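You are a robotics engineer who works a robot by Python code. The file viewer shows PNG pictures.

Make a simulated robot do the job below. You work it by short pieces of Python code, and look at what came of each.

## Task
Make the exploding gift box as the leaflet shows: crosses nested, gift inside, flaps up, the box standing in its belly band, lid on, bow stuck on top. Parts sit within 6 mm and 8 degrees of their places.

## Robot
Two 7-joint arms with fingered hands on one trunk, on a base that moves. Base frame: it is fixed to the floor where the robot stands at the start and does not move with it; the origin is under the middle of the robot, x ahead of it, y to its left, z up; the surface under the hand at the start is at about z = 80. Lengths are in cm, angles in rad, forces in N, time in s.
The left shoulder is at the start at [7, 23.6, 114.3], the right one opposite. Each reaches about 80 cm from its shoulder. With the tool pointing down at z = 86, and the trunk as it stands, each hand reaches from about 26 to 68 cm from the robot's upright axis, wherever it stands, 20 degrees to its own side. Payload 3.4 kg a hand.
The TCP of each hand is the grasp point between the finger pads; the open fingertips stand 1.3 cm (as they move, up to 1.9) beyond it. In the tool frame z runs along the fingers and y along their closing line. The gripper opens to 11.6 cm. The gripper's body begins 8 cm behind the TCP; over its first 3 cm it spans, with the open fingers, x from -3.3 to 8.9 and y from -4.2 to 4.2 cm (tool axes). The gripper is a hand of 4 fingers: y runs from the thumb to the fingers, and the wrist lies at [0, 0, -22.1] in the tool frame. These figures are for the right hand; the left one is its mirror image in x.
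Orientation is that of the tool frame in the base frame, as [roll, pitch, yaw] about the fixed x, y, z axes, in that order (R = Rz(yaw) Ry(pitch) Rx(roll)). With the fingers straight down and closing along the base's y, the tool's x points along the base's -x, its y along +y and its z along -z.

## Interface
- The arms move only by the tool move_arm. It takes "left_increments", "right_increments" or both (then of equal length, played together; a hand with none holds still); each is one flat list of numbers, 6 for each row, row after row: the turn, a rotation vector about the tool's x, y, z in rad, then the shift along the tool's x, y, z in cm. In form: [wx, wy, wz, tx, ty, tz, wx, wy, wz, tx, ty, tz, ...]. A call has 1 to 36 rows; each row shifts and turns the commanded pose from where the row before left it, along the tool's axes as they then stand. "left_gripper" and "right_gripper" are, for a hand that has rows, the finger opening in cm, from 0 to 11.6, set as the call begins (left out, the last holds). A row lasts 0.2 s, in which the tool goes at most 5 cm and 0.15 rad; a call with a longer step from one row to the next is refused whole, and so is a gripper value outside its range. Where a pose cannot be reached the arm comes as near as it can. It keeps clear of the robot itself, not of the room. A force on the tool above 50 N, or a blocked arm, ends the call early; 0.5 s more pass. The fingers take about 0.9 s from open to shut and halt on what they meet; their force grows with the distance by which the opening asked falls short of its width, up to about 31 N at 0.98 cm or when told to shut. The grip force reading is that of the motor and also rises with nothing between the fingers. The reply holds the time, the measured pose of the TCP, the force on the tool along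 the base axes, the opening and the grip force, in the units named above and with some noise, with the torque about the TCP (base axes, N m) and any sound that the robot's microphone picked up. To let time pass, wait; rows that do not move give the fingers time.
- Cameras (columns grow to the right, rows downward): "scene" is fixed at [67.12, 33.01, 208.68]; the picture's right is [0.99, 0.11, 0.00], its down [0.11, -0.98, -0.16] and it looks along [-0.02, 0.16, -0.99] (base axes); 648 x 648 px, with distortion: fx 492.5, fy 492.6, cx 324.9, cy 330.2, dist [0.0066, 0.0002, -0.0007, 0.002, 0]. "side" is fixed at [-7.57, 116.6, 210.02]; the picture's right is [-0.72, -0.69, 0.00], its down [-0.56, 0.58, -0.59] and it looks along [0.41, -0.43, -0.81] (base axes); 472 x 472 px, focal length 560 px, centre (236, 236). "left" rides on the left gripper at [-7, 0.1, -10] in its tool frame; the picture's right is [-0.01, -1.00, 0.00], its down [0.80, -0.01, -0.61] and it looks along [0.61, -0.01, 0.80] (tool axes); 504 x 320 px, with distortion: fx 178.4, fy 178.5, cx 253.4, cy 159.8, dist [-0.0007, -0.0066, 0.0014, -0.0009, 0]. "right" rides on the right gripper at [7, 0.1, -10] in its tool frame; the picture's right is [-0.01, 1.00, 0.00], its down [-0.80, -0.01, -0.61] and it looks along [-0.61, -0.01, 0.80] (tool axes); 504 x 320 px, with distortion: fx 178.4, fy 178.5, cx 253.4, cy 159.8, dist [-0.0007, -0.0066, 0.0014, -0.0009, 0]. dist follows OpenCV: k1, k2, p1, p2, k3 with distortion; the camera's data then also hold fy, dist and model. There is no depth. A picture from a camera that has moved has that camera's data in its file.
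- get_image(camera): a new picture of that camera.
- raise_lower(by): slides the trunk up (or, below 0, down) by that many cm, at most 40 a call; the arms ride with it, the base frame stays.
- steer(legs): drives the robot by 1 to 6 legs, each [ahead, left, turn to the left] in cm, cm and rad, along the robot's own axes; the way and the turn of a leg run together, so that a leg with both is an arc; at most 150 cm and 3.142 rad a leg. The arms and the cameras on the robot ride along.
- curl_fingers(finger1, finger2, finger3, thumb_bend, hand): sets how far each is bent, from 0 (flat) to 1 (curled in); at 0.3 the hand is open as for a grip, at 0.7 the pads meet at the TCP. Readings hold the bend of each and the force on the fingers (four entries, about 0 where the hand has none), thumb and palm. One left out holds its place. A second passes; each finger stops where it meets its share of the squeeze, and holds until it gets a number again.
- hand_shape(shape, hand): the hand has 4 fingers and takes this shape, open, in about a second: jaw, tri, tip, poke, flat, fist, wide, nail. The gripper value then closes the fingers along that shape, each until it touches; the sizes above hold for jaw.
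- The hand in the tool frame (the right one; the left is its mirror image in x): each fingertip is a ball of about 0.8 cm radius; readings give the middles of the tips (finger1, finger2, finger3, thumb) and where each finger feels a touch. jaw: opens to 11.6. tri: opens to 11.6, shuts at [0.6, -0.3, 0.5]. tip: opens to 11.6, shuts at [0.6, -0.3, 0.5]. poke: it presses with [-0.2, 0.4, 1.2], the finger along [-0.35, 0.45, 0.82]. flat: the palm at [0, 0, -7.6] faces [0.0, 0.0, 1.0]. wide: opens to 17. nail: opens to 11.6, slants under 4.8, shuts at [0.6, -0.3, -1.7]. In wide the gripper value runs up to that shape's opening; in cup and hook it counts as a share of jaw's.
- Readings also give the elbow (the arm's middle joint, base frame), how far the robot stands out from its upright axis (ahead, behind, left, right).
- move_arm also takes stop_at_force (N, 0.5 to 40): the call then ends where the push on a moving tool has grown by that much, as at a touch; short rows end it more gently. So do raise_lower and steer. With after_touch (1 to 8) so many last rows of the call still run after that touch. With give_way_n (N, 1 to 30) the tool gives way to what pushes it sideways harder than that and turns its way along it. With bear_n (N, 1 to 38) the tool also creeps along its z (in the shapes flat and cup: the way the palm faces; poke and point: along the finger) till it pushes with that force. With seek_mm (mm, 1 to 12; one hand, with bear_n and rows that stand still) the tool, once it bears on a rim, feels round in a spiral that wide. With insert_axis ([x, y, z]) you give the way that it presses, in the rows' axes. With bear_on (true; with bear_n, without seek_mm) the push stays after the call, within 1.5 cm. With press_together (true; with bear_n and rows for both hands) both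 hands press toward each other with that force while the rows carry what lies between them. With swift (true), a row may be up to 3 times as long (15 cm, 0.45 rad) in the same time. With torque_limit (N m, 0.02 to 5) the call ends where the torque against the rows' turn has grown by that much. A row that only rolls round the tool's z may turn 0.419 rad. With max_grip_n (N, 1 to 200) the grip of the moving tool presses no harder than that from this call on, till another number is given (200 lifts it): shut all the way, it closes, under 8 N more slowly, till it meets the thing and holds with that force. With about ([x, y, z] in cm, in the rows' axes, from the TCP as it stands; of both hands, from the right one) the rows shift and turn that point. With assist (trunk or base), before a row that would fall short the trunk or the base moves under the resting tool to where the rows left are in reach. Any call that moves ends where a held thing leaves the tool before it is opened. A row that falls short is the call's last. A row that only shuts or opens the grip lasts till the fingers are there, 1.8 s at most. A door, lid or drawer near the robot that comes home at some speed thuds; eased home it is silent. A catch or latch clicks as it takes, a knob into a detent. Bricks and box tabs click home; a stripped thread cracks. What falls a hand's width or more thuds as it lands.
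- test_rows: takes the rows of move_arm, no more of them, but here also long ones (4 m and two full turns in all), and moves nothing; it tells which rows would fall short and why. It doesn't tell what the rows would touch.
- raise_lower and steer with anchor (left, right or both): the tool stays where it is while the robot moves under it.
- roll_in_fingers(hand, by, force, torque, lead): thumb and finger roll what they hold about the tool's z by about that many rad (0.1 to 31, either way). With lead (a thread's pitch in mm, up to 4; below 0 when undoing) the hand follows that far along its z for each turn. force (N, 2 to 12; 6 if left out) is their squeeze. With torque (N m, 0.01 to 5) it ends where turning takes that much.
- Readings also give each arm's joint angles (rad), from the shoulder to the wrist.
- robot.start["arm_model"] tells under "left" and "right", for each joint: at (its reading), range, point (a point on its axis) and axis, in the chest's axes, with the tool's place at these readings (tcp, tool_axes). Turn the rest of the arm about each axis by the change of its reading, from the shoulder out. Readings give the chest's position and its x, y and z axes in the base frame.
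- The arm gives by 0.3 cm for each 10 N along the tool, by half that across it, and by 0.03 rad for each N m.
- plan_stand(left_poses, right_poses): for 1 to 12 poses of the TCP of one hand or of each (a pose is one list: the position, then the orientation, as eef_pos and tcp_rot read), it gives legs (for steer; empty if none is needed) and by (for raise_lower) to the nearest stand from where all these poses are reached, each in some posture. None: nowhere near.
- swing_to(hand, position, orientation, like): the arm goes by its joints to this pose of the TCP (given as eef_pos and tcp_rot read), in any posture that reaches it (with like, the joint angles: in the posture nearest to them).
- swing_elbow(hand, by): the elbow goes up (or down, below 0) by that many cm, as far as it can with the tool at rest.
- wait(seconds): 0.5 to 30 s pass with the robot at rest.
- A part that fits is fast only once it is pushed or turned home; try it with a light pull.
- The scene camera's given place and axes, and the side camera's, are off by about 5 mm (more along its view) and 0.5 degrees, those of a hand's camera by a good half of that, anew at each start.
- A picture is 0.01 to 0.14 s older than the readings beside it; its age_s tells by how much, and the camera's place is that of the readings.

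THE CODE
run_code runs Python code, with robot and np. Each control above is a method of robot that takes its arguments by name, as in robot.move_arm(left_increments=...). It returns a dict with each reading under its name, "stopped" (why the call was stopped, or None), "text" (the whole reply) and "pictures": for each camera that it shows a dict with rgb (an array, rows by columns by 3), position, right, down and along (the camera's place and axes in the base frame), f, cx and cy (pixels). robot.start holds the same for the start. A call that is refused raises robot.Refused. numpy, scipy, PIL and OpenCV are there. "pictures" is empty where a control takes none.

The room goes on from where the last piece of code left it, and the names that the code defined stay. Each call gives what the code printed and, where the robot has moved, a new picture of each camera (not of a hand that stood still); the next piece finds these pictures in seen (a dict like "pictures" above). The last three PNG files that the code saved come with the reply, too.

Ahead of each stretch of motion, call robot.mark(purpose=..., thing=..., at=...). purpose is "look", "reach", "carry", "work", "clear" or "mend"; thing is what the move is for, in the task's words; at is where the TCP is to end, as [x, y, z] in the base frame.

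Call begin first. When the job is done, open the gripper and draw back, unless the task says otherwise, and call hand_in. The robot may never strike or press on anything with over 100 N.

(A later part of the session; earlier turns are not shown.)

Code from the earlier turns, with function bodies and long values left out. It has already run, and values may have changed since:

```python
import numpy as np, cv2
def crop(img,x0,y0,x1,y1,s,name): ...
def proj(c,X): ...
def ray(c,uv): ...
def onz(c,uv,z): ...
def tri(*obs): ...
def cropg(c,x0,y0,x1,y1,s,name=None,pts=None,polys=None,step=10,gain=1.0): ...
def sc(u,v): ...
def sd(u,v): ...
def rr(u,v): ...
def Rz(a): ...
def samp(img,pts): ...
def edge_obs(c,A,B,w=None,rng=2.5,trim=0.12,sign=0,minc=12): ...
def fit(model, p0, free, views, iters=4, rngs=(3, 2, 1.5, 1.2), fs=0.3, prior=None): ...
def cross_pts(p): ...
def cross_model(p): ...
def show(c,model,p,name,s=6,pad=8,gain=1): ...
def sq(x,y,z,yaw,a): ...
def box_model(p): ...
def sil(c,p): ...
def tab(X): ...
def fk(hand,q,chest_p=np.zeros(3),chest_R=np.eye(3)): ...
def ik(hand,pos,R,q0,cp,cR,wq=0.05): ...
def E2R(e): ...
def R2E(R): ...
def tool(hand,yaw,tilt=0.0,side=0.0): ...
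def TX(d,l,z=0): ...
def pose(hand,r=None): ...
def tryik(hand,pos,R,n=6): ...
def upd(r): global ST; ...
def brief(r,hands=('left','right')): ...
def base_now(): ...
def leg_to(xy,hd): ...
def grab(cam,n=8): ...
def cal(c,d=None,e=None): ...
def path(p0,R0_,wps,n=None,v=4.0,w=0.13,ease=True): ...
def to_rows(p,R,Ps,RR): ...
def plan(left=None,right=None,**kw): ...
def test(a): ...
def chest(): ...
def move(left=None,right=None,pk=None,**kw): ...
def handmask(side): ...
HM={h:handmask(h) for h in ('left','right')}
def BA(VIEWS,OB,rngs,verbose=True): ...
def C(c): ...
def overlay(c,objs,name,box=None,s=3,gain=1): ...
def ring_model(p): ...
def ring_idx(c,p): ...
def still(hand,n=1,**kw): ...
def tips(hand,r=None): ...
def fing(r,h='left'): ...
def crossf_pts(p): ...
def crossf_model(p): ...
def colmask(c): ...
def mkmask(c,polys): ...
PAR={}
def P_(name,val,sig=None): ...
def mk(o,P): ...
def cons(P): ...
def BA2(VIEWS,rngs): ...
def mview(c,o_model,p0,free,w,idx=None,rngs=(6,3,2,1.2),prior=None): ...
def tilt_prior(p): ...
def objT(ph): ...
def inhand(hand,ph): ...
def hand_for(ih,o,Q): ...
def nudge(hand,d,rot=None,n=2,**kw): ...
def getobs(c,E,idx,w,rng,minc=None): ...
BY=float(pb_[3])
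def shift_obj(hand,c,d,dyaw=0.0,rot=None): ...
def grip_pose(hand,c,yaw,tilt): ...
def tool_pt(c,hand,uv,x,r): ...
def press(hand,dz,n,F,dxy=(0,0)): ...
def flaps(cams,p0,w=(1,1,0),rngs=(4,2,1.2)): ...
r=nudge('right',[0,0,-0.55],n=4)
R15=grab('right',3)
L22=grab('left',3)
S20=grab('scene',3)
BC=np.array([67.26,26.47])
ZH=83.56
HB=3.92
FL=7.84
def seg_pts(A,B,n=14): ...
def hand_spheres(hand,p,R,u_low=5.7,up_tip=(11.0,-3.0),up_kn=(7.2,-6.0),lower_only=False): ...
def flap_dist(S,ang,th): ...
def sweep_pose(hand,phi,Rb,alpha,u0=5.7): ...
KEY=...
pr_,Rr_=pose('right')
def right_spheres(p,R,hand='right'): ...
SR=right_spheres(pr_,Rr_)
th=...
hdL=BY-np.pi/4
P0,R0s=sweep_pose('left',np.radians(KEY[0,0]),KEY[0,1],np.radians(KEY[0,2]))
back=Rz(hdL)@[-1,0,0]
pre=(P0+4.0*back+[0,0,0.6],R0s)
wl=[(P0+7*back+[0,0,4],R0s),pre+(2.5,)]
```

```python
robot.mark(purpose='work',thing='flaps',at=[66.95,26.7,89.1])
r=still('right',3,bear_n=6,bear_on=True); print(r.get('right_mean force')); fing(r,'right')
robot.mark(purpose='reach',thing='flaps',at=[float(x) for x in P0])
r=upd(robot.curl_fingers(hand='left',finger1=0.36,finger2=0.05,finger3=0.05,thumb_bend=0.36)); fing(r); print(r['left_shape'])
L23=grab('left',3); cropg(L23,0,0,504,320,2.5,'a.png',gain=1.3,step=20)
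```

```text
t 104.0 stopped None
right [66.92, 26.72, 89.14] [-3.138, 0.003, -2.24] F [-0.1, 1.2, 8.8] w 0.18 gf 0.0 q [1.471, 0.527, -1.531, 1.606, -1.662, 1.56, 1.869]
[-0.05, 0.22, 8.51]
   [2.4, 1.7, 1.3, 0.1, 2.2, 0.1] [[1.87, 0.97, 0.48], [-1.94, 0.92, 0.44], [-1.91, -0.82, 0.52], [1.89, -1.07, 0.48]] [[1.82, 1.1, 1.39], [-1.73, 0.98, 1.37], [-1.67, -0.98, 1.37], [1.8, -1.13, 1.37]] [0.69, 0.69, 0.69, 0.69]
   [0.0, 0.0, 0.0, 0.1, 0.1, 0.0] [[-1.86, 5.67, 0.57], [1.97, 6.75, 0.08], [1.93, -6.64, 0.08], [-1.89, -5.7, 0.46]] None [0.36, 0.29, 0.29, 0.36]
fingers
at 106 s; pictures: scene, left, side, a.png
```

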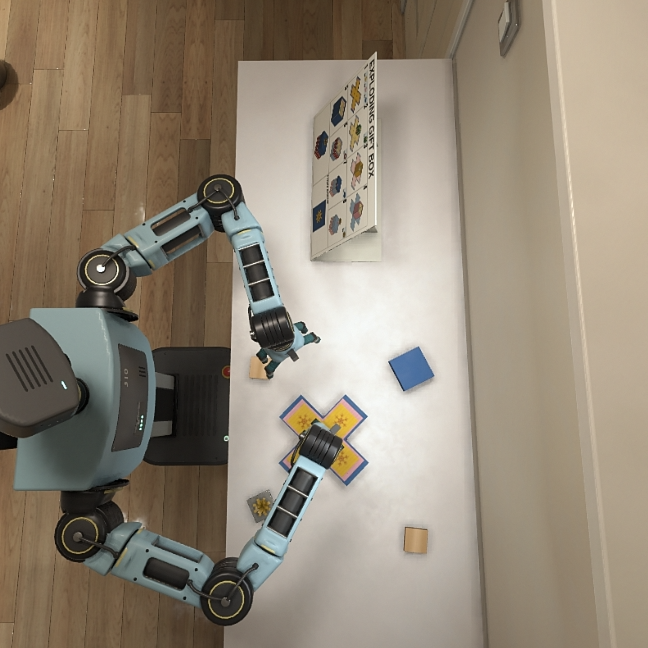

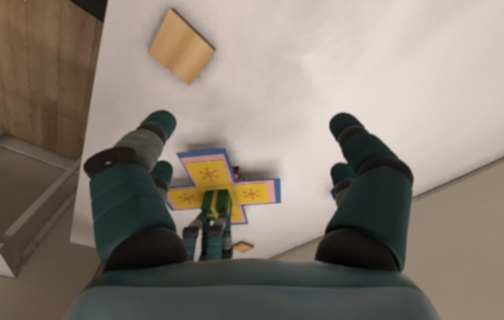

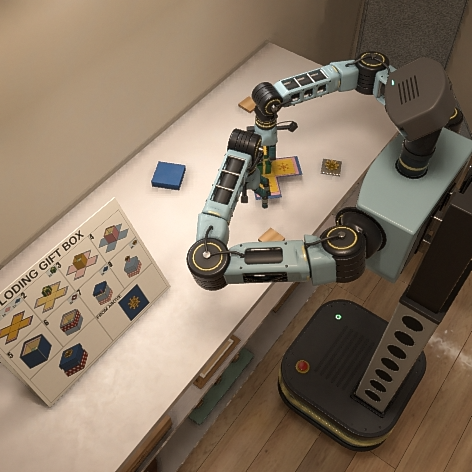

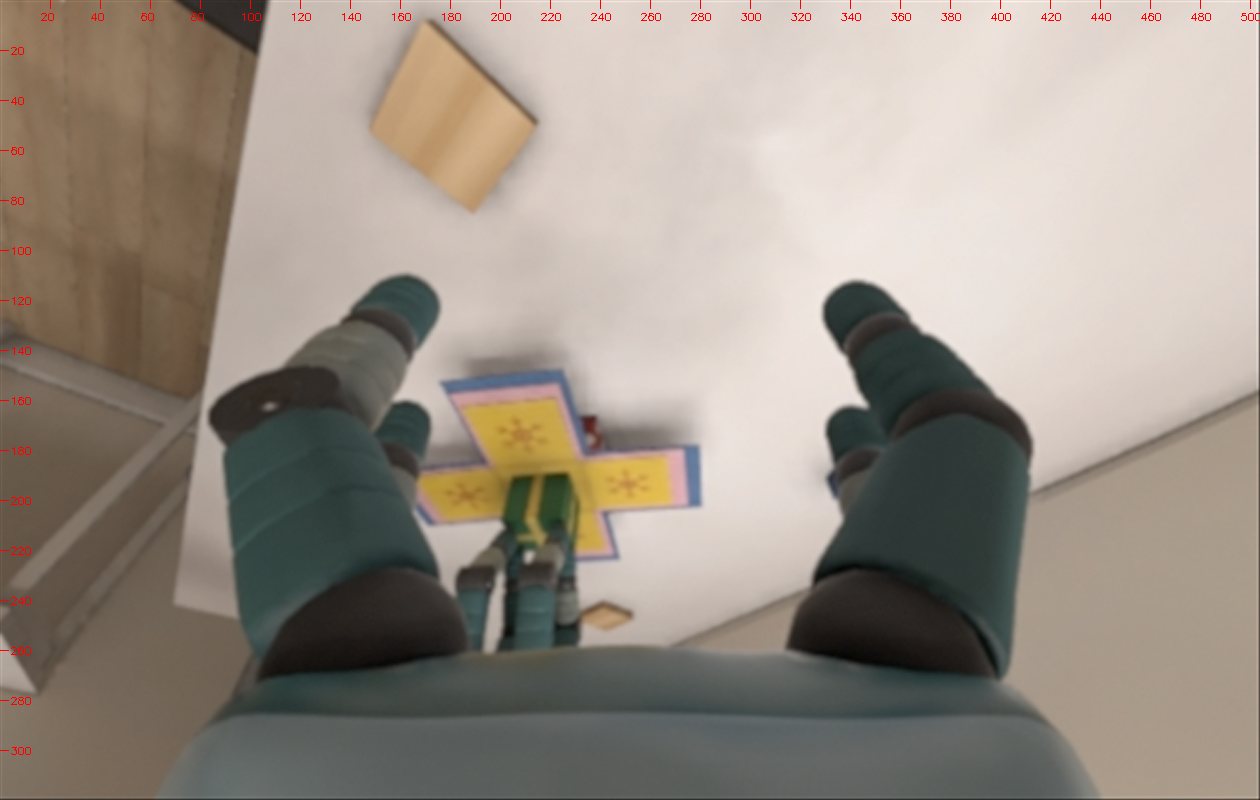

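```python
pre=(P0+4.5*back+[0,0,1.0],R0s)
wl=[(P0+7.5*back+[0,0,4.5],R0s),pre+(2.0,)]
r=move(wl,max_grip_n=200); fing(r); print(tips('left')); brief(r,['right'])
L24=grab('left',3); cropg(L24,0,0,504,320,2.5,'a.png',gain=1.3,step=20)
S21=grab('scene',3); cropg(S21,255,330,395,500,6,'b.png')
```

```text
t 109.2 stopped None
left [65.7, 39.58, 84.05] [-3.136, -0.944, -1.454] F [-0.1, -1.8, 1.1] w 9.97 gf 0.0 q [0.838, 0.691, -1.08, 1.52, -1.276, 0.983, 0.412]
   [0.1, 0.1, 0.0, 0.0, 0.0, 0.1] [[-1.86, 5.67, 0.57], [1.92, 8.74, -0.81], [1.86, -8.82, -0.71], [-1.89, -5.7, 0.46]] None [0.36, 0.05, 0.05, 0.36]
[[60.002 39.519 82.191]
 [57.075 38.055 86.051]
 [74.511 40.135 86.002]
 [71.275 41.001 82.268]]
t 109.2 stopped None
right [66.92, 26.7, 89.15] [-3.138, -0.002, -2.239] F [1.0, -0.7, 7.3] w 0.14 gf 0.0 q [1.473, 0.524, -1.531, 1.602, -1.66, 1.566, 1.869]
at 109 s; pictures: scene, left, side, a.png, b.png
```

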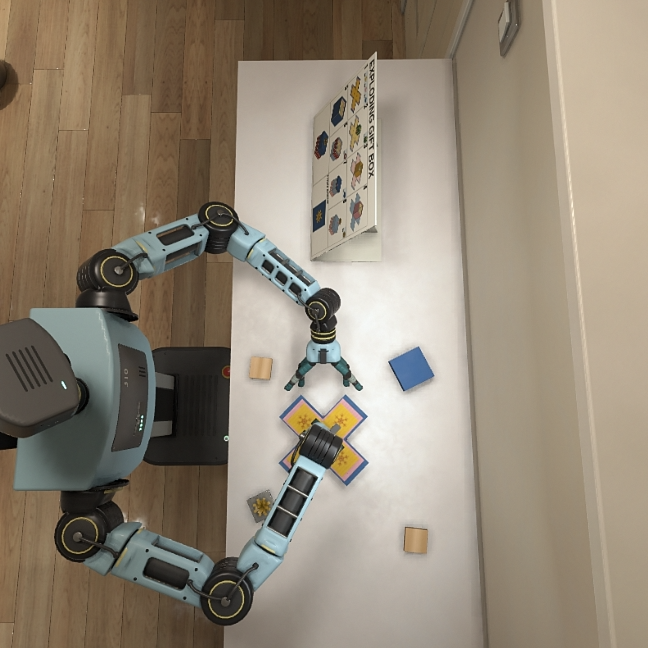

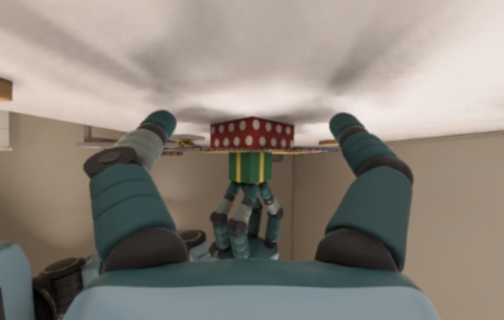

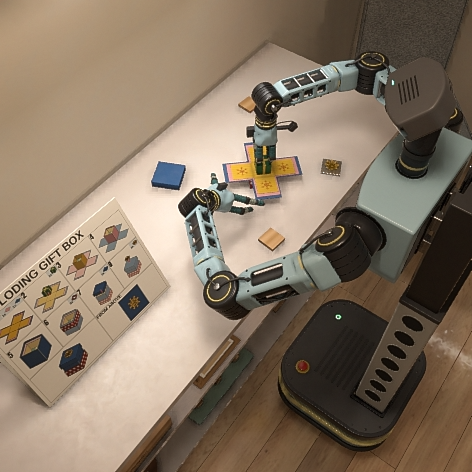

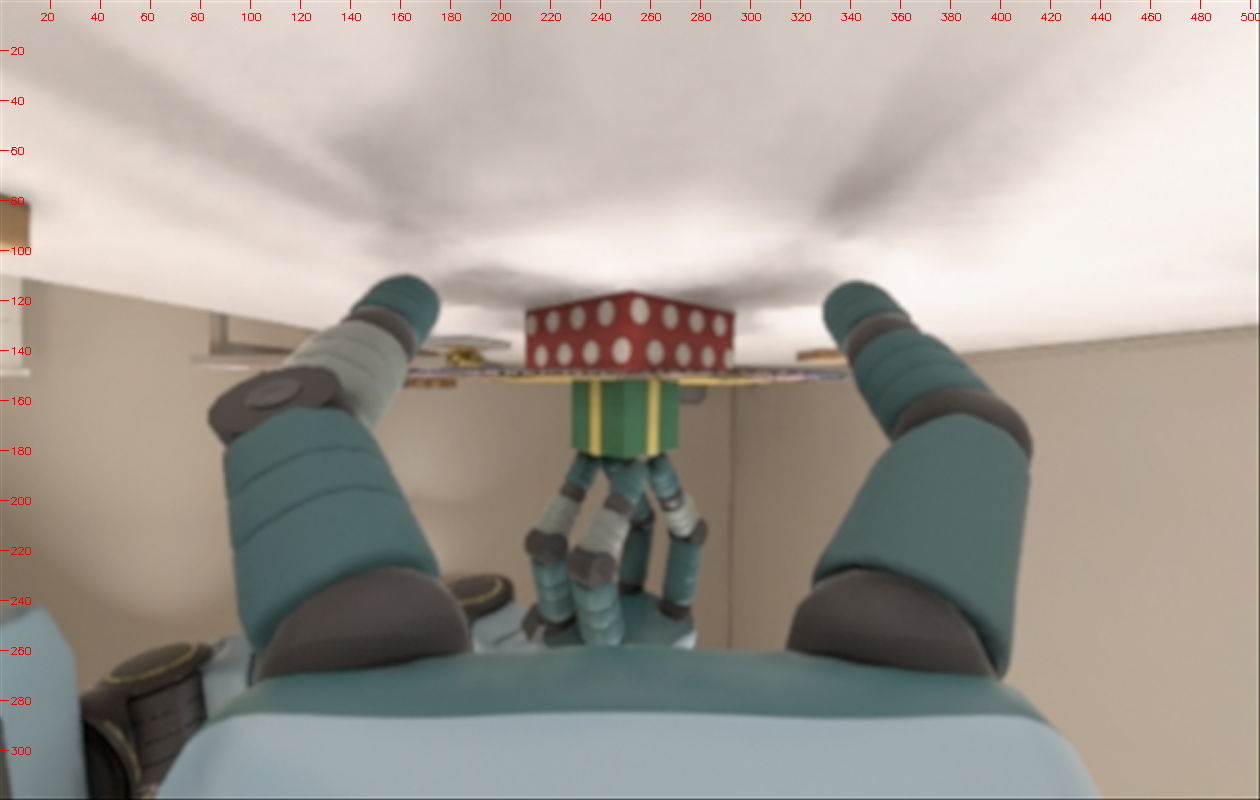

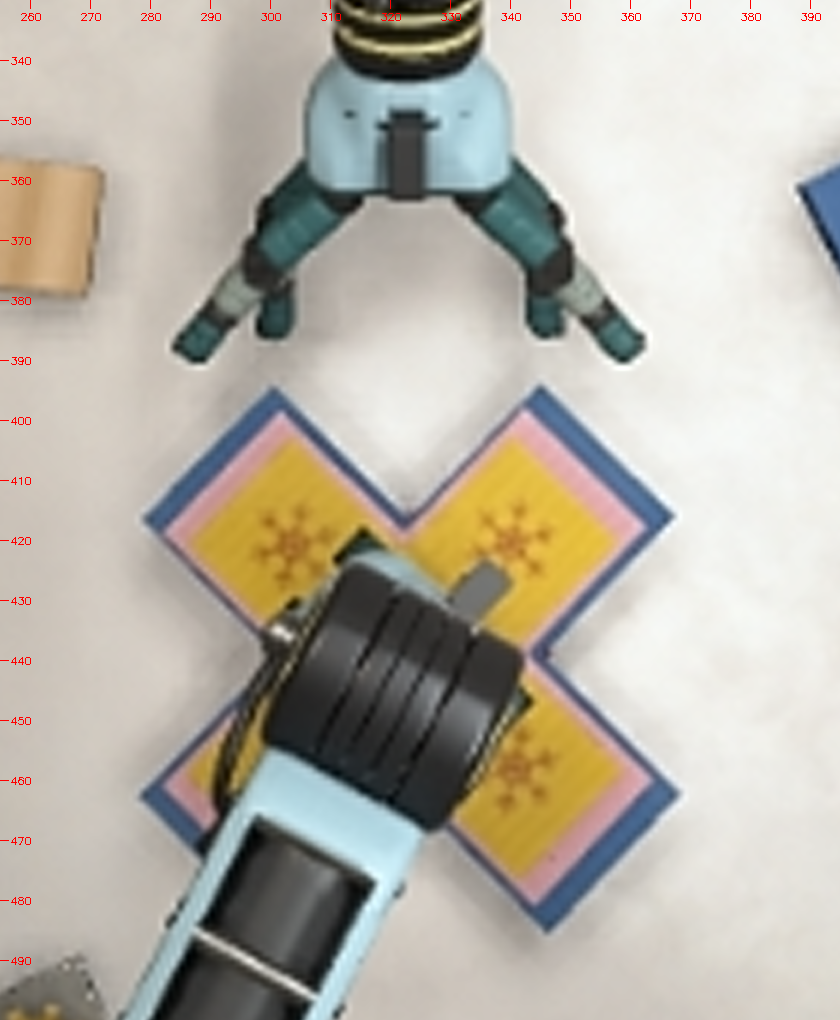

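```python
th=0
for k in KEY:
    p,R=sweep_pose('left',np.radians(k[0]),k[1],np.radians(k[2])); S=hand_spheres('left',p,R,lower_only=True)
    while flap_dist(S,BY+np.pi,th)[0]<0 and th<1.8: th+=0.003
    S2=hand_spheres('left',p,R,up_tip=(8.8,-0.76),up_kn=(6.0,-5.0)); up=np.array([s for s in S2 if not any(np.allclose(s,t) for t in S)])
    print(k,round(np.degrees(th)),'upper gap',round(flap_dist(up,BY+np.pi,th)[0],2))
def SP(hand,k): return sweep_pose(hand,np.radians(k[0]),k[1],np.radians(k[2]))
robot.mark(purpose='work',thing='flaps',at=[float(x) for x in SP('left',KEY[-2])[0]])
wl=[(P0+2.2*back+[0,0,0.15],R0s,1.0),(P0+0.15*back+[0,0,0.2],R0s,1.0)]+[SP('left',k)+(0.7,) for k in KEY[1:5]]
r=move(wl,stop_at_force=5.0); fing(r); print(tips('left')); brief(r,['right'])
L25=grab('left',3); cropg(L25,0,0,504,320,2.5,'a.png',gain=1.3,step=20)
S22=grab('scene',3); cropg(S22,255,330,395,500,6,'b.png'); D22=grab('side',3); cropg(D22,205,120,315,230,8,'c.png')
```

```text
[-19.     7.05  54.  ] 1 upper gap 0.45
[-8.    6.95 57.  ] 8 upper gap 0.98
[ 5.    6.85 61.  ] 17 upper gap 1.47
[20.   6.7 66. ] 29 upper gap 1.88
[35.   6.5 70. ] 43 upper gap 1.96
[50.   6.3 73. ] 59 upper gap 2.12
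[62.   6.2 75. ] 71 upper gap 2.42
[72.   6.1 76. ] 81 upper gap 2.73
[78.   6.1 76. ] 87 upper gap 3.04
t 114.3 stopped None
left [66.38, 33.64, 89.12] [3.127, -1.22, -1.435] F [-0.7, 0.1, -0.1] w 10.23 gf 0.5 q [0.766, 0.576, -0.976, 1.508, -1.122, 0.918, 0.323]
   [0.6, 0.1, 0.0, 0.1, 0.4, 0.0] [[-1.98, 5.58, 0.53], [1.92, 8.74, -0.81], [1.86, -8.82, -0.71], [-2.04, -6.2, 0.19]] [[-1.26, 5.24, 0.75], None, None, [-1.29, -5.76, 0.34]] [0.37, 0.05, 0.05, 0.38]
[[60.809 33.14  87.106]
 [57.703 32.677 91.245]
 [75.141 34.743 91.066]
 [72.46  34.913 87.108]]
t 114.3 stopped None
right [66.91, 26.69, 89.13] [-3.138, 0.0, -2.239] F [0.2, -0.5, 5.6] w 0.26 gf 0.1 q [1.471, 0.525, -1.531, 1.606, -1.662, 1.564, 1.871]
at 114 s; pictures: scene, left, side, a.png, b.png, c.png
```

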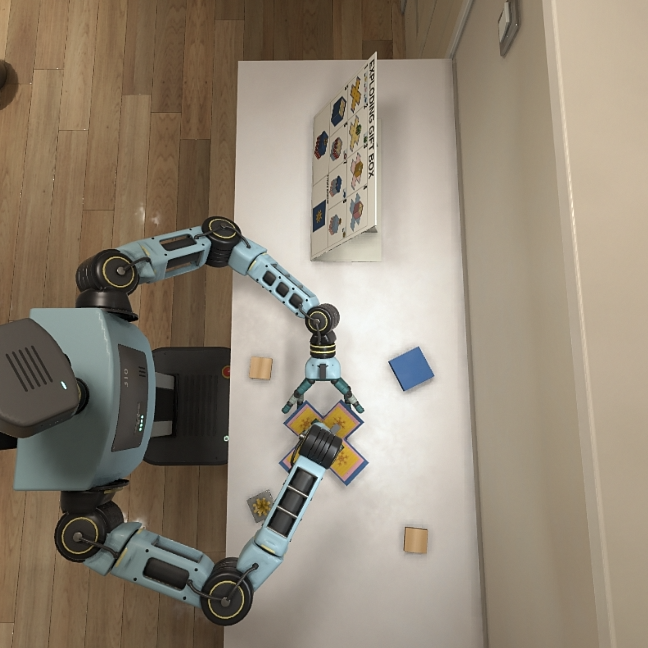

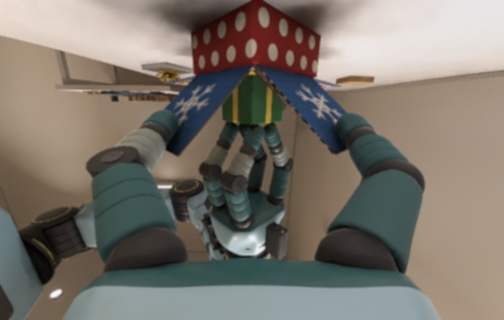

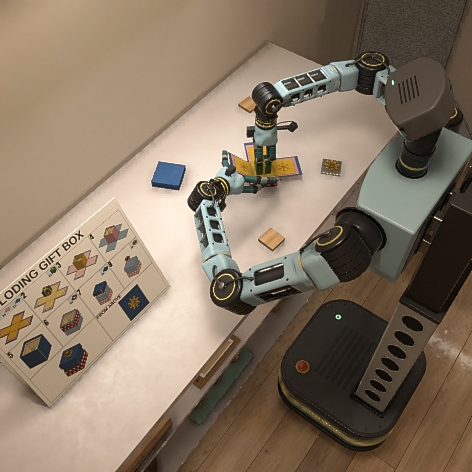

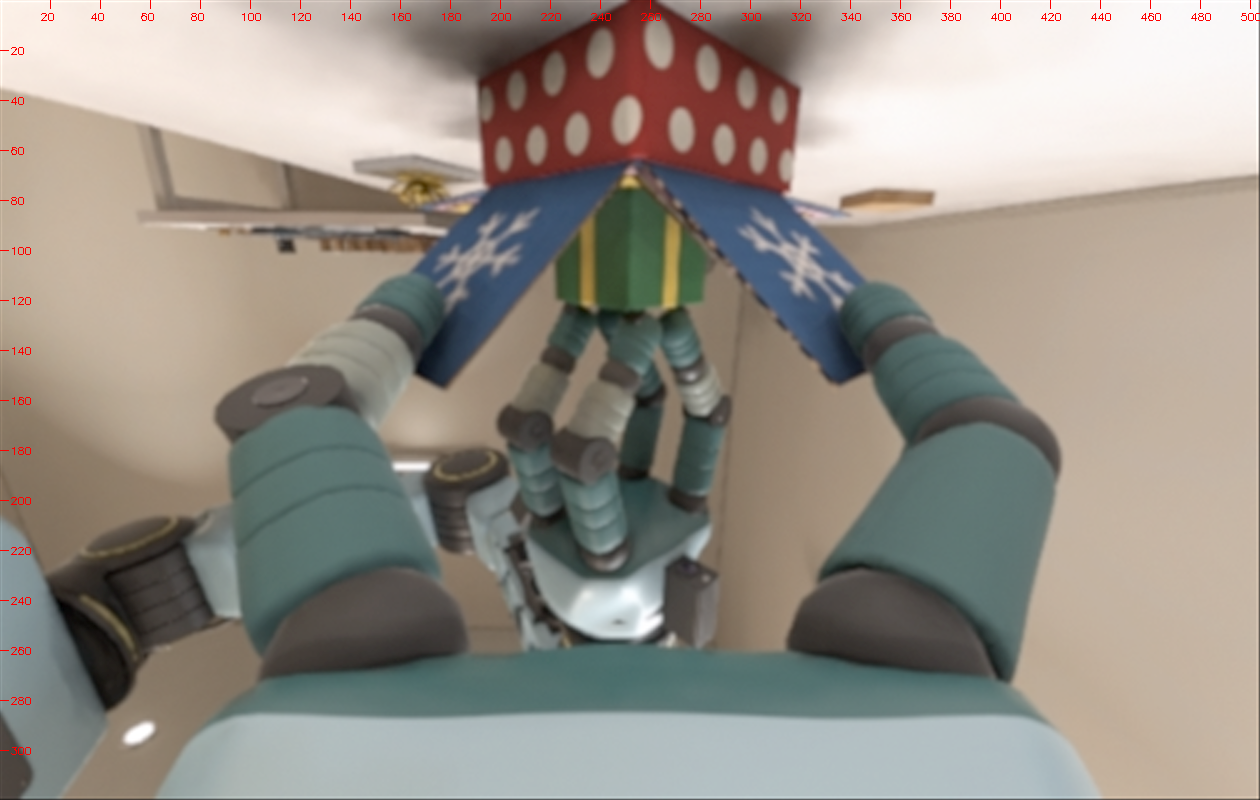

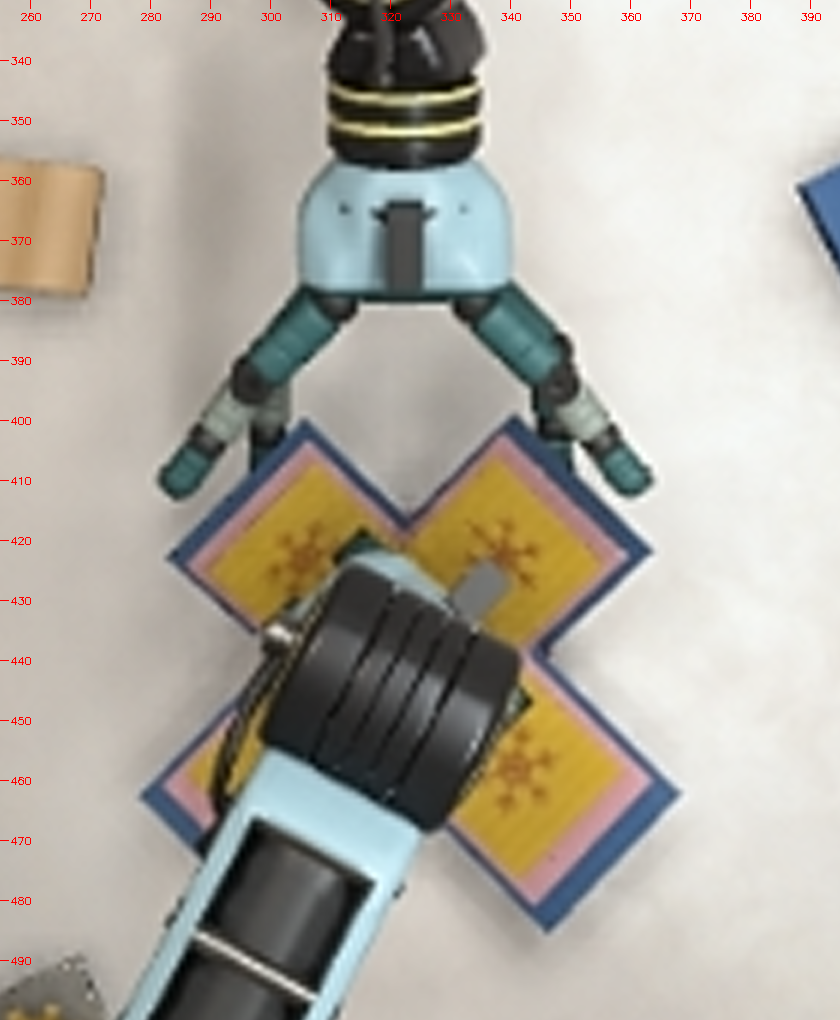

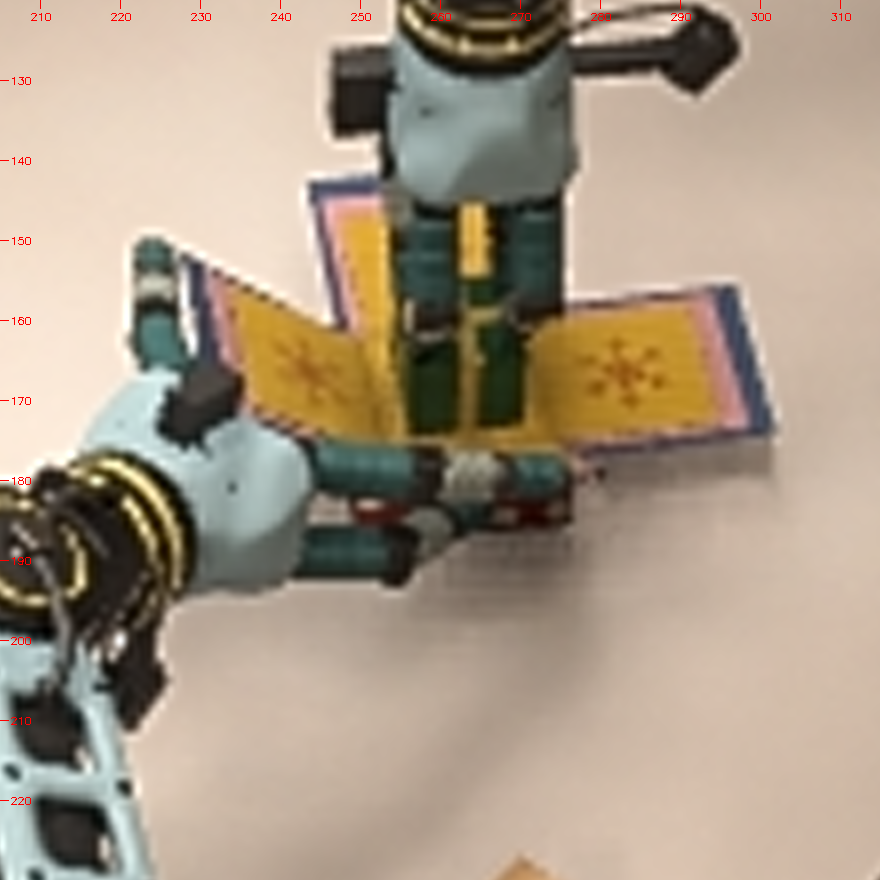

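```python
wl=[SP('left',k)+(0.7,) for k in KEY[5:8]]
r=move(wl,stop_at_force=5.0); fing(r); print(tips('left')); brief(r,['right']); fing(r,'right')
L25=grab('left',3); cropg(L25,0,0,504,320,2.5,'a.png',gain=1.3,step=20)
S22=grab('scene',3); cropg(S22,255,330,395,500,6,'b.png'); D22=grab('side',3); cropg(D22,205,120,315,230,8,'c.png')
```

```text
t 117.2 stopped None
left [66.98, 28.95, 91.5] [-3.134, -1.324, -1.454] F [0.1, 0.3, -1.0] w 10.09 gf 0.1 q [0.764, 0.463, -0.967, 1.471, -1.105, 0.859, 0.305]
   [0.5, 0.0, 0.0, 0.1, 0.4, 0.1] [[-1.89, 5.47, 0.55], [1.92, 8.74, -0.81], [1.86, -8.82, -0.71], [-2.04, -6.2, 0.19]] [[-1.62, 5.01, 1.15], None, None, [-1.79, -5.65, 0.74]] [0.38, 0.05, 0.05, 0.38]
[[61.565 28.202 89.523]
 [58.264 28.181 93.543]
 [75.699 30.274 93.493]
 [73.097 30.03  89.487]]
t 117.2 stopped None
right [66.93, 26.74, 89.11] [-3.14, 0.0, -2.238] F [-0.6, 0.1, 5.7] w 0.4 gf 0.0 q [1.471, 0.524, -1.531, 1.602, -1.662, 1.562, 1.868]
   [1.2, 3.8, 0.8, 0.0, 0.4, 0.1] [[1.83, 0.92, 0.43], [-1.84, 1.07, 0.48], [-1.93, -0.96, 0.53], [1.81, -0.93, 0.42]] [[1.81, 0.93, 1.39], [-1.8, 1.05, 1.41], [-1.71, -1.08, 1.36], [2.03, -0.9, 1.36]] [0.69, 0.69, 0.69, 0.69]
at 117 s; pictures: scene, left, side, a.png, b.png, c.png
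```

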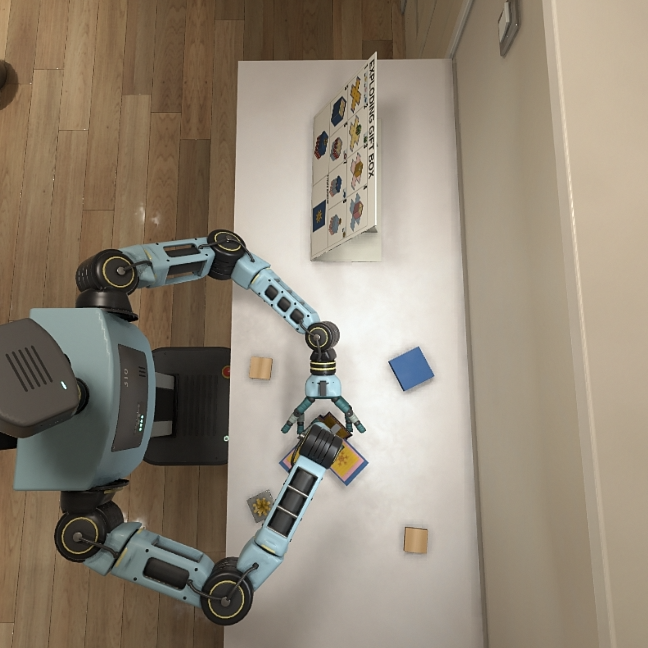

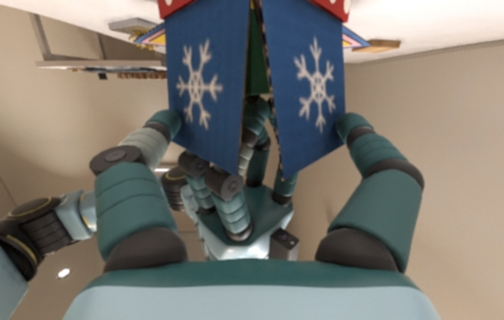

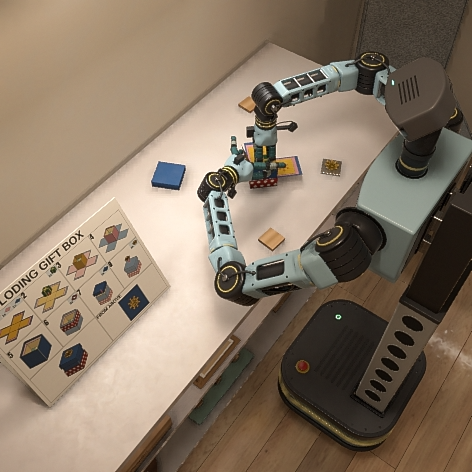

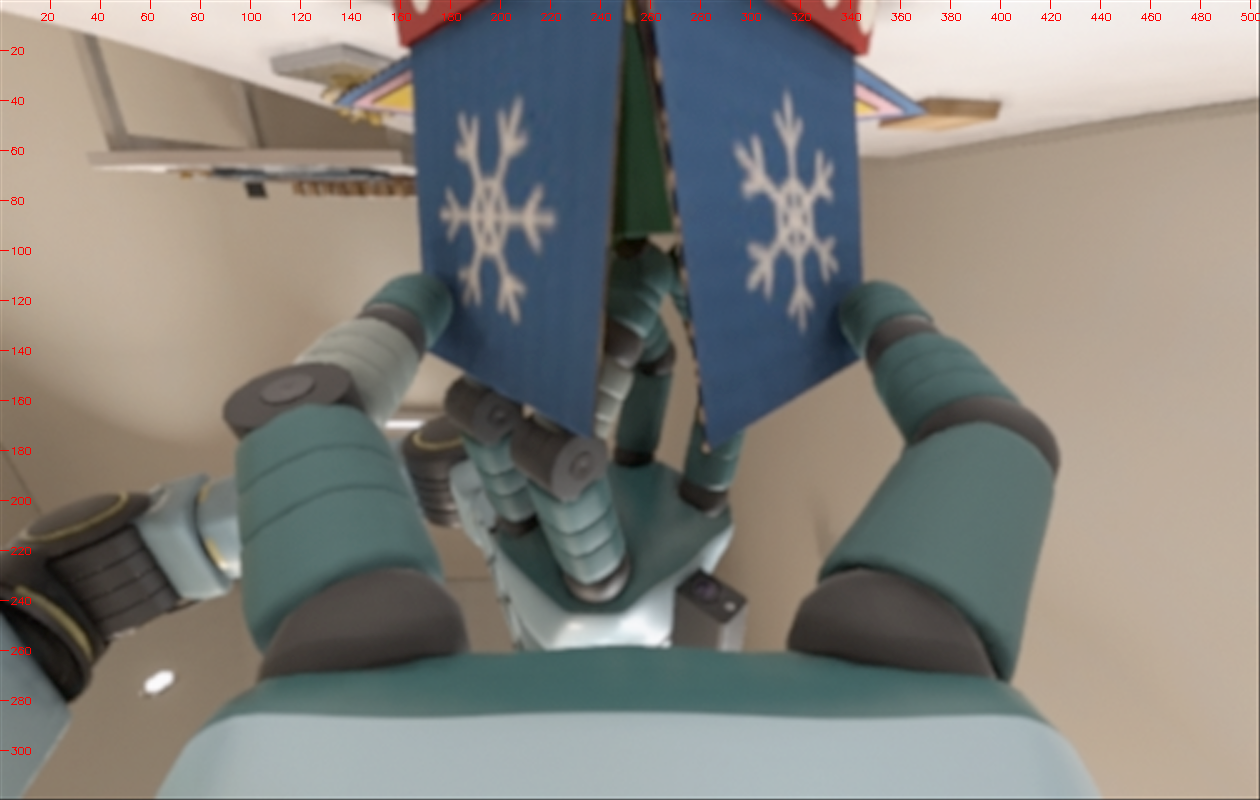

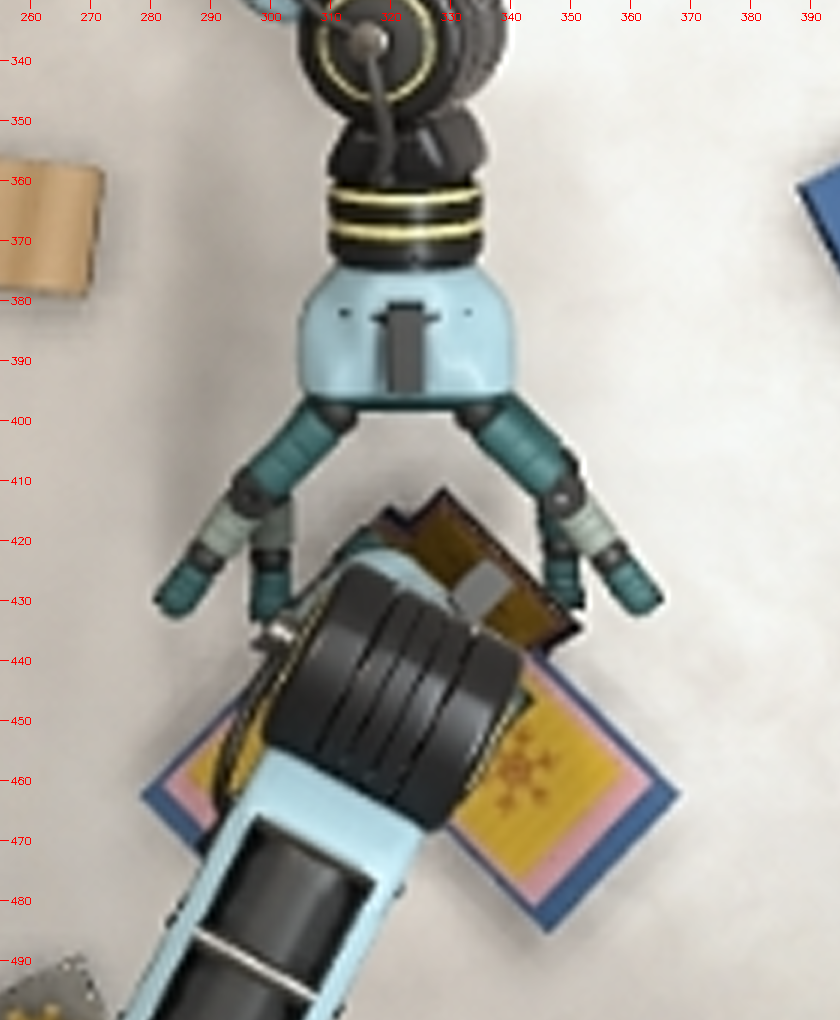

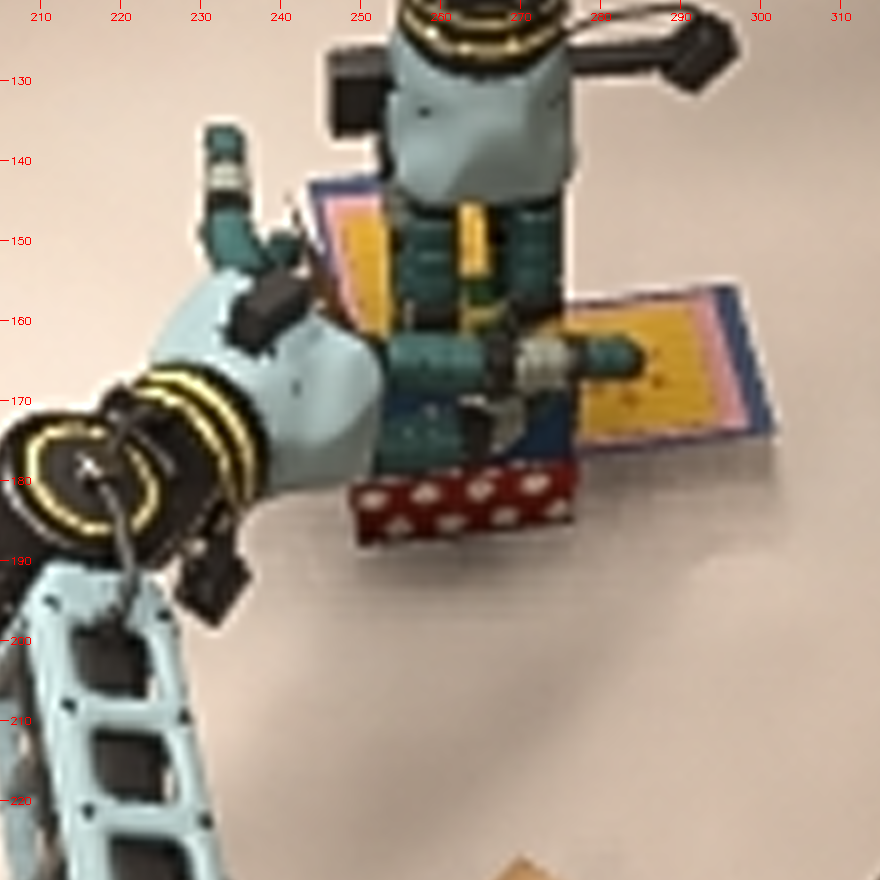

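```python
L25['mask']=HM['left']
def blue_fit(cams,p0,idx=None,free=(6,7,8,9),w=(1,0.5,0),rngs=(6,3,2)):
    return mview(cams,crossf_model,p0,list(free),w,idx=idx,rngs=rngs)
pF=np.r_[BC,83.58,BY,PAR['blue_d'][0],0,1.36,1.42,0]
pF,e=blue_fit([L25],pF,idx=[3,4,5,6,7,8],free=(7,8)); print(np.degrees(pF[6:10]),e)
overlay(L25,[(crossf_model,pF)],'c.png',(120,0,400,220),4,gain=1.3)
robot.mark(purpose='clear',thing='flaps',at=[66.5,33,91.5])
r=nudge('left',back*4.0,n=6); fing(r); brief(r,['right'])
L26=grab('left',3); cropg(L26,0,0,504,320,2.5,'a.png',gain=1.3,step=20)
S23=grab('scene',3); cropg(S23,255,330,395,500,6,'b.png')
```

```text
[ 0.    75.157 83.396  0.   ] (131, 0.856)
t 118.6 stopped stopped in row 5 (left hand): the held thing left the tool; the commanded pose is now the measured one
left [66.85, 30.77, 91.4] [-3.138, -1.321, -1.451] F [0.0, 0.5, -0.3] w 9.72 gf 0.5 q [0.749, 0.508, -0.946, 1.494, -1.08, 0.883, 0.286]
   [0.3, 0.0, 0.0, 0.1, 0.2, 0.0] [[-1.89, 5.87, 0.41], [1.92, 8.74, -0.81], [1.86, -8.82, -0.71], [-1.7, -5.38, 0.55]] [[-1.5, 5.36, 0.95], None, None, [-1.34, -4.93, 0.91]] [0.35, 0.05, 0.05, 0.38]
t 118.6 stopped stopped in row 5 (left hand): the held thing left the tool; the commanded pose is now the measured one
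right [66.97, 26.74, 89.1] [-3.14, 0.0, -2.238] F [0.3, 0.0, 5.0] w 0.4 gf 0.1 q [1.471, 0.522, -1.531, 1.6, -1.662, 1.564, 1.868]
at 119 s; pictures: scene, left, side, c.png, a.png, b.png
```

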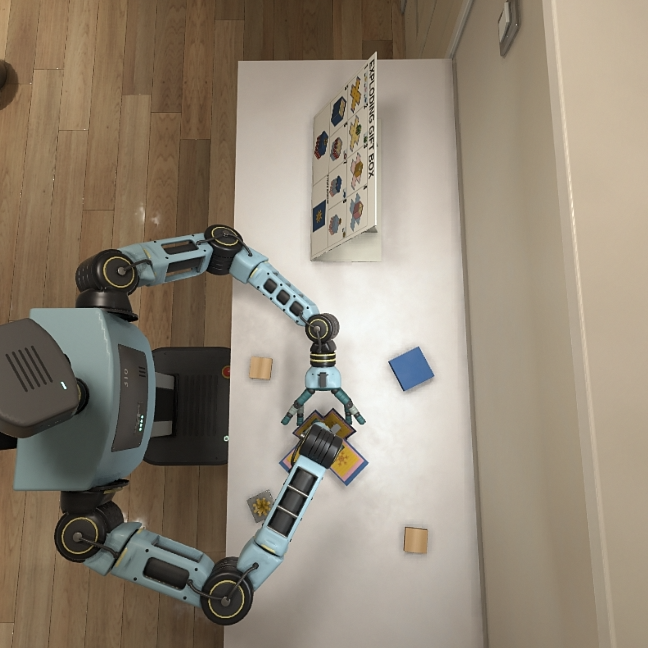

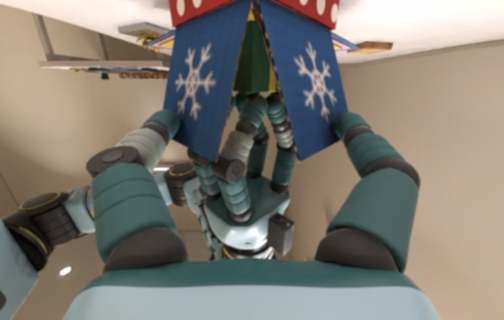

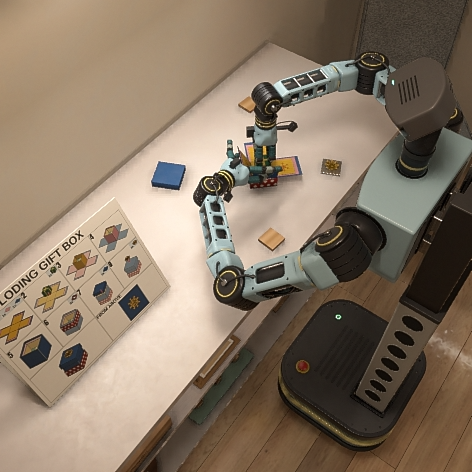

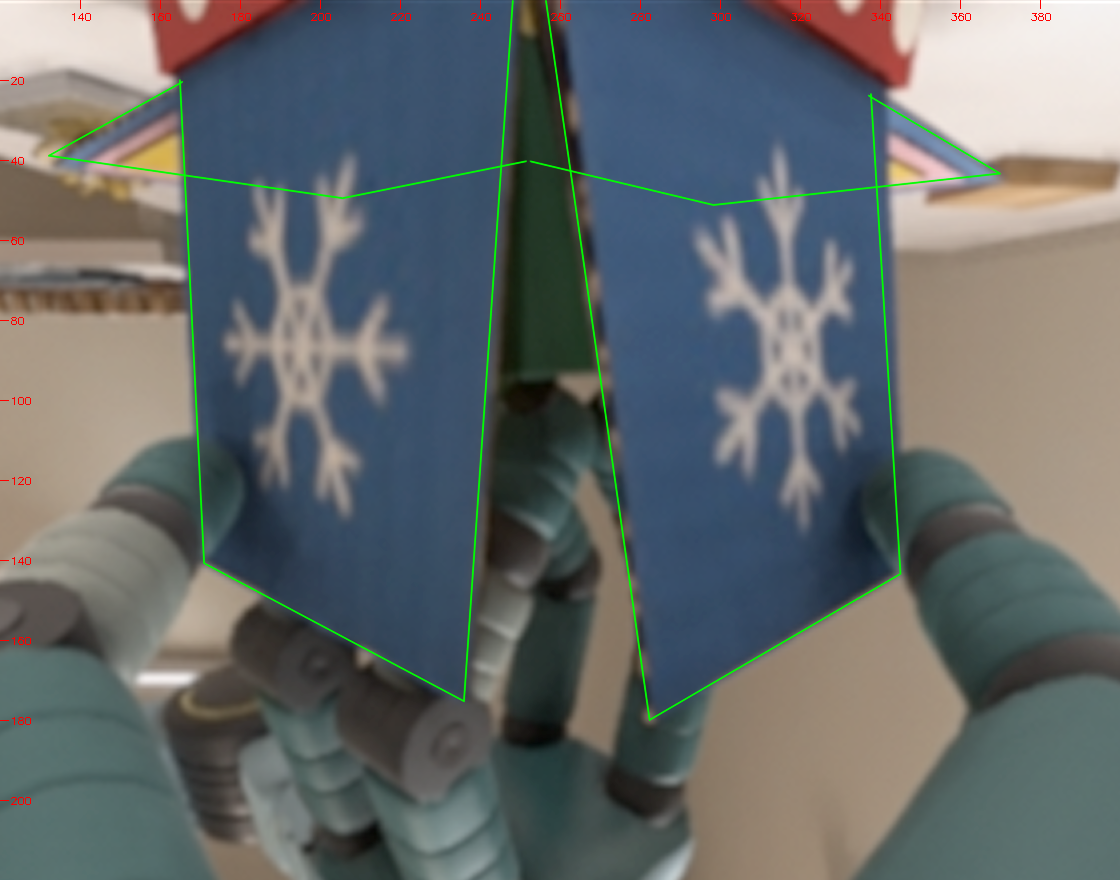

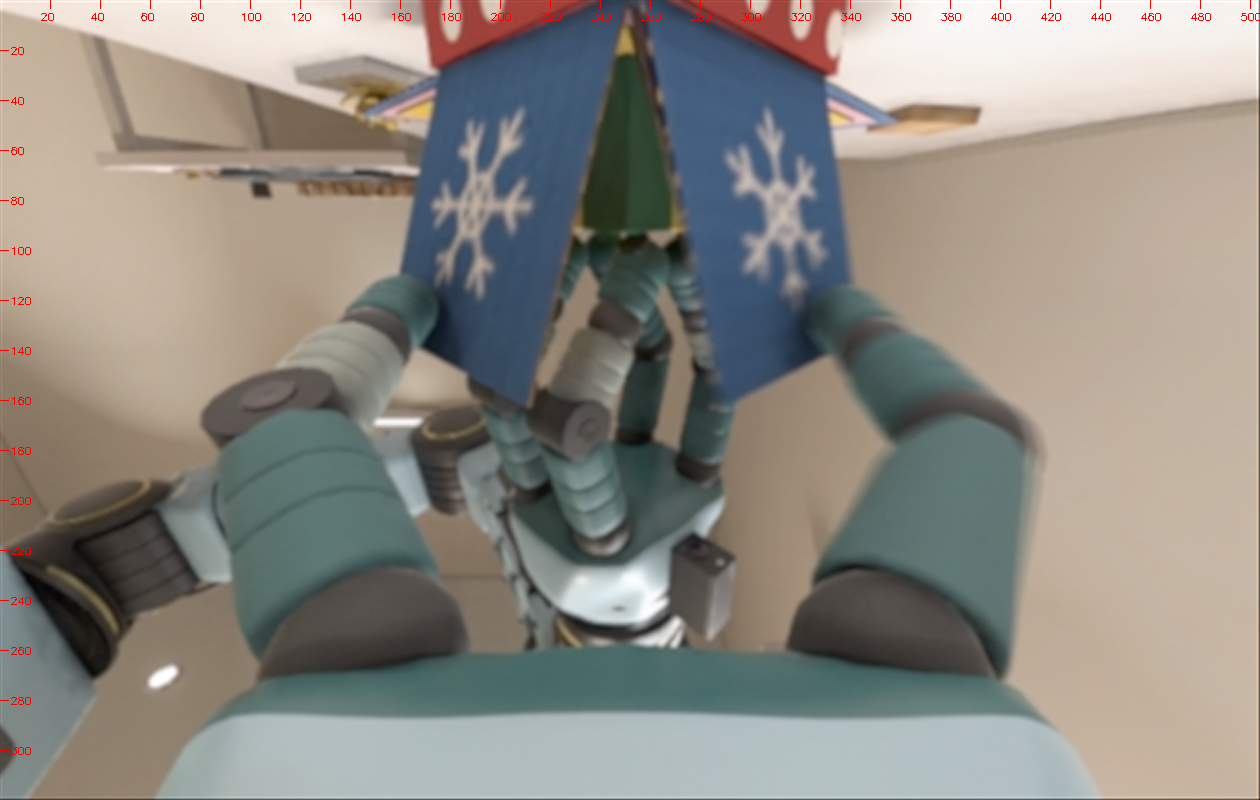

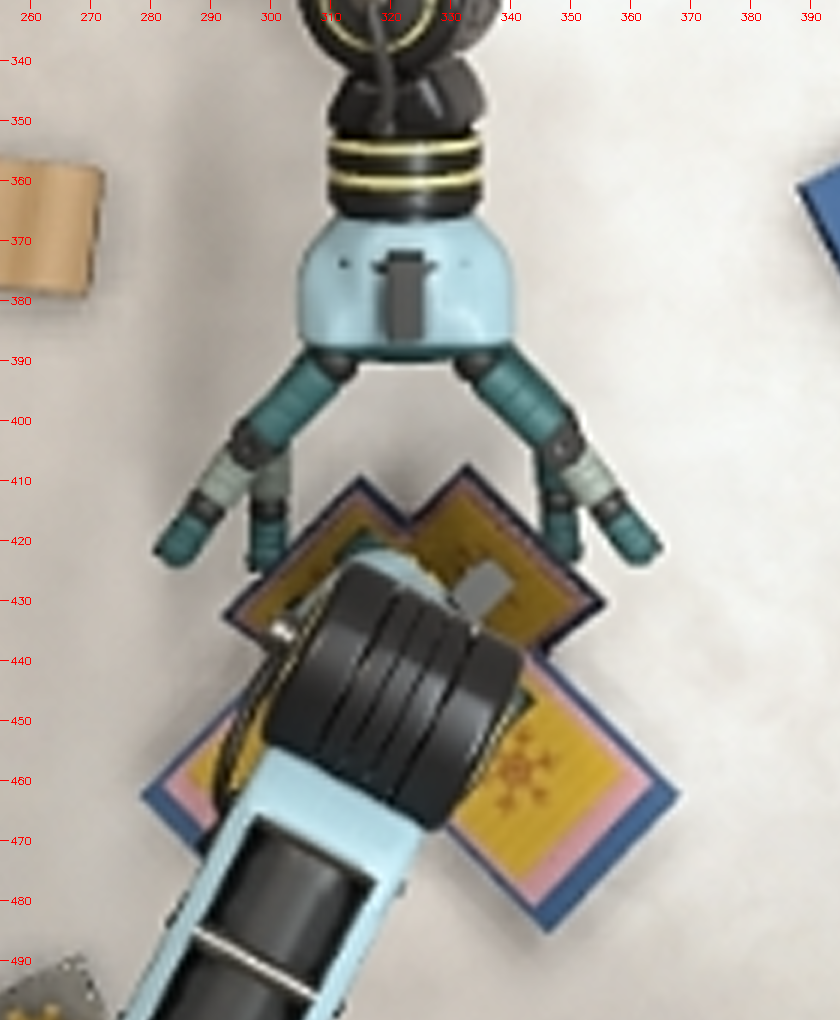

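```python
L26['mask']=HM['left']
p0=pF.copy(); p0[7:9]=np.radians([68,68])
pF,e=blue_fit([L26],p0,idx=[3,4,5,6,7,8],free=(7,8)); print(np.degrees(pF[6:10]),e)
r=nudge('left',back*3.5+[0,0,-0.8],n=6); fing(r); brief(r,['right'])
L27=grab('left',3); cropg(L27,0,0,504,320,2.5,'a.png',gain=1.3,step=20)
S24=grab('scene',3); cropg(S24,255,330,395,500,6,'b.png')
```

```text
[ 0.    69.03  68.423  0.   ] (120, 0.365)
t 120.5 stopped stopped in row 3 (left hand): the held thing left the tool; the commanded pose is now the measured one
left [66.68, 30.97, 91.45] [-3.136, -1.321, -1.452] F [-0.8, 0.9, 0.8] w 9.97 gf 0.2 q [0.745, 0.513, -0.942, 1.496, -1.077, 0.885, 0.283]
   [0.3, 0.0, 0.0, 0.0, 0.4, 0.0] [[-1.93, 5.76, 0.45], [1.92, 8.74, -0.81], [1.86, -8.82, -0.71], [-1.82, -5.66, 0.51]] [[-1.44, 5.34, 0.87], None, None, [-1.39, -5.17, 0.89]] [0.36, 0.05, 0.05, 0.35]
t 120.5 stopped stopped in row 3 (left hand): the held thing left the tool; the commanded pose is now the measured one
right [66.94, 26.73, 89.11] [-3.14, 0.0, -2.238] F [-1.6, 0.1, 5.8] w 0.41 gf 0.1 q [1.471, 0.524, -1.531, 1.602, -1.662, 1.562, 1.868]
at 121 s; pictures: scene, side, a.png, b.png
```

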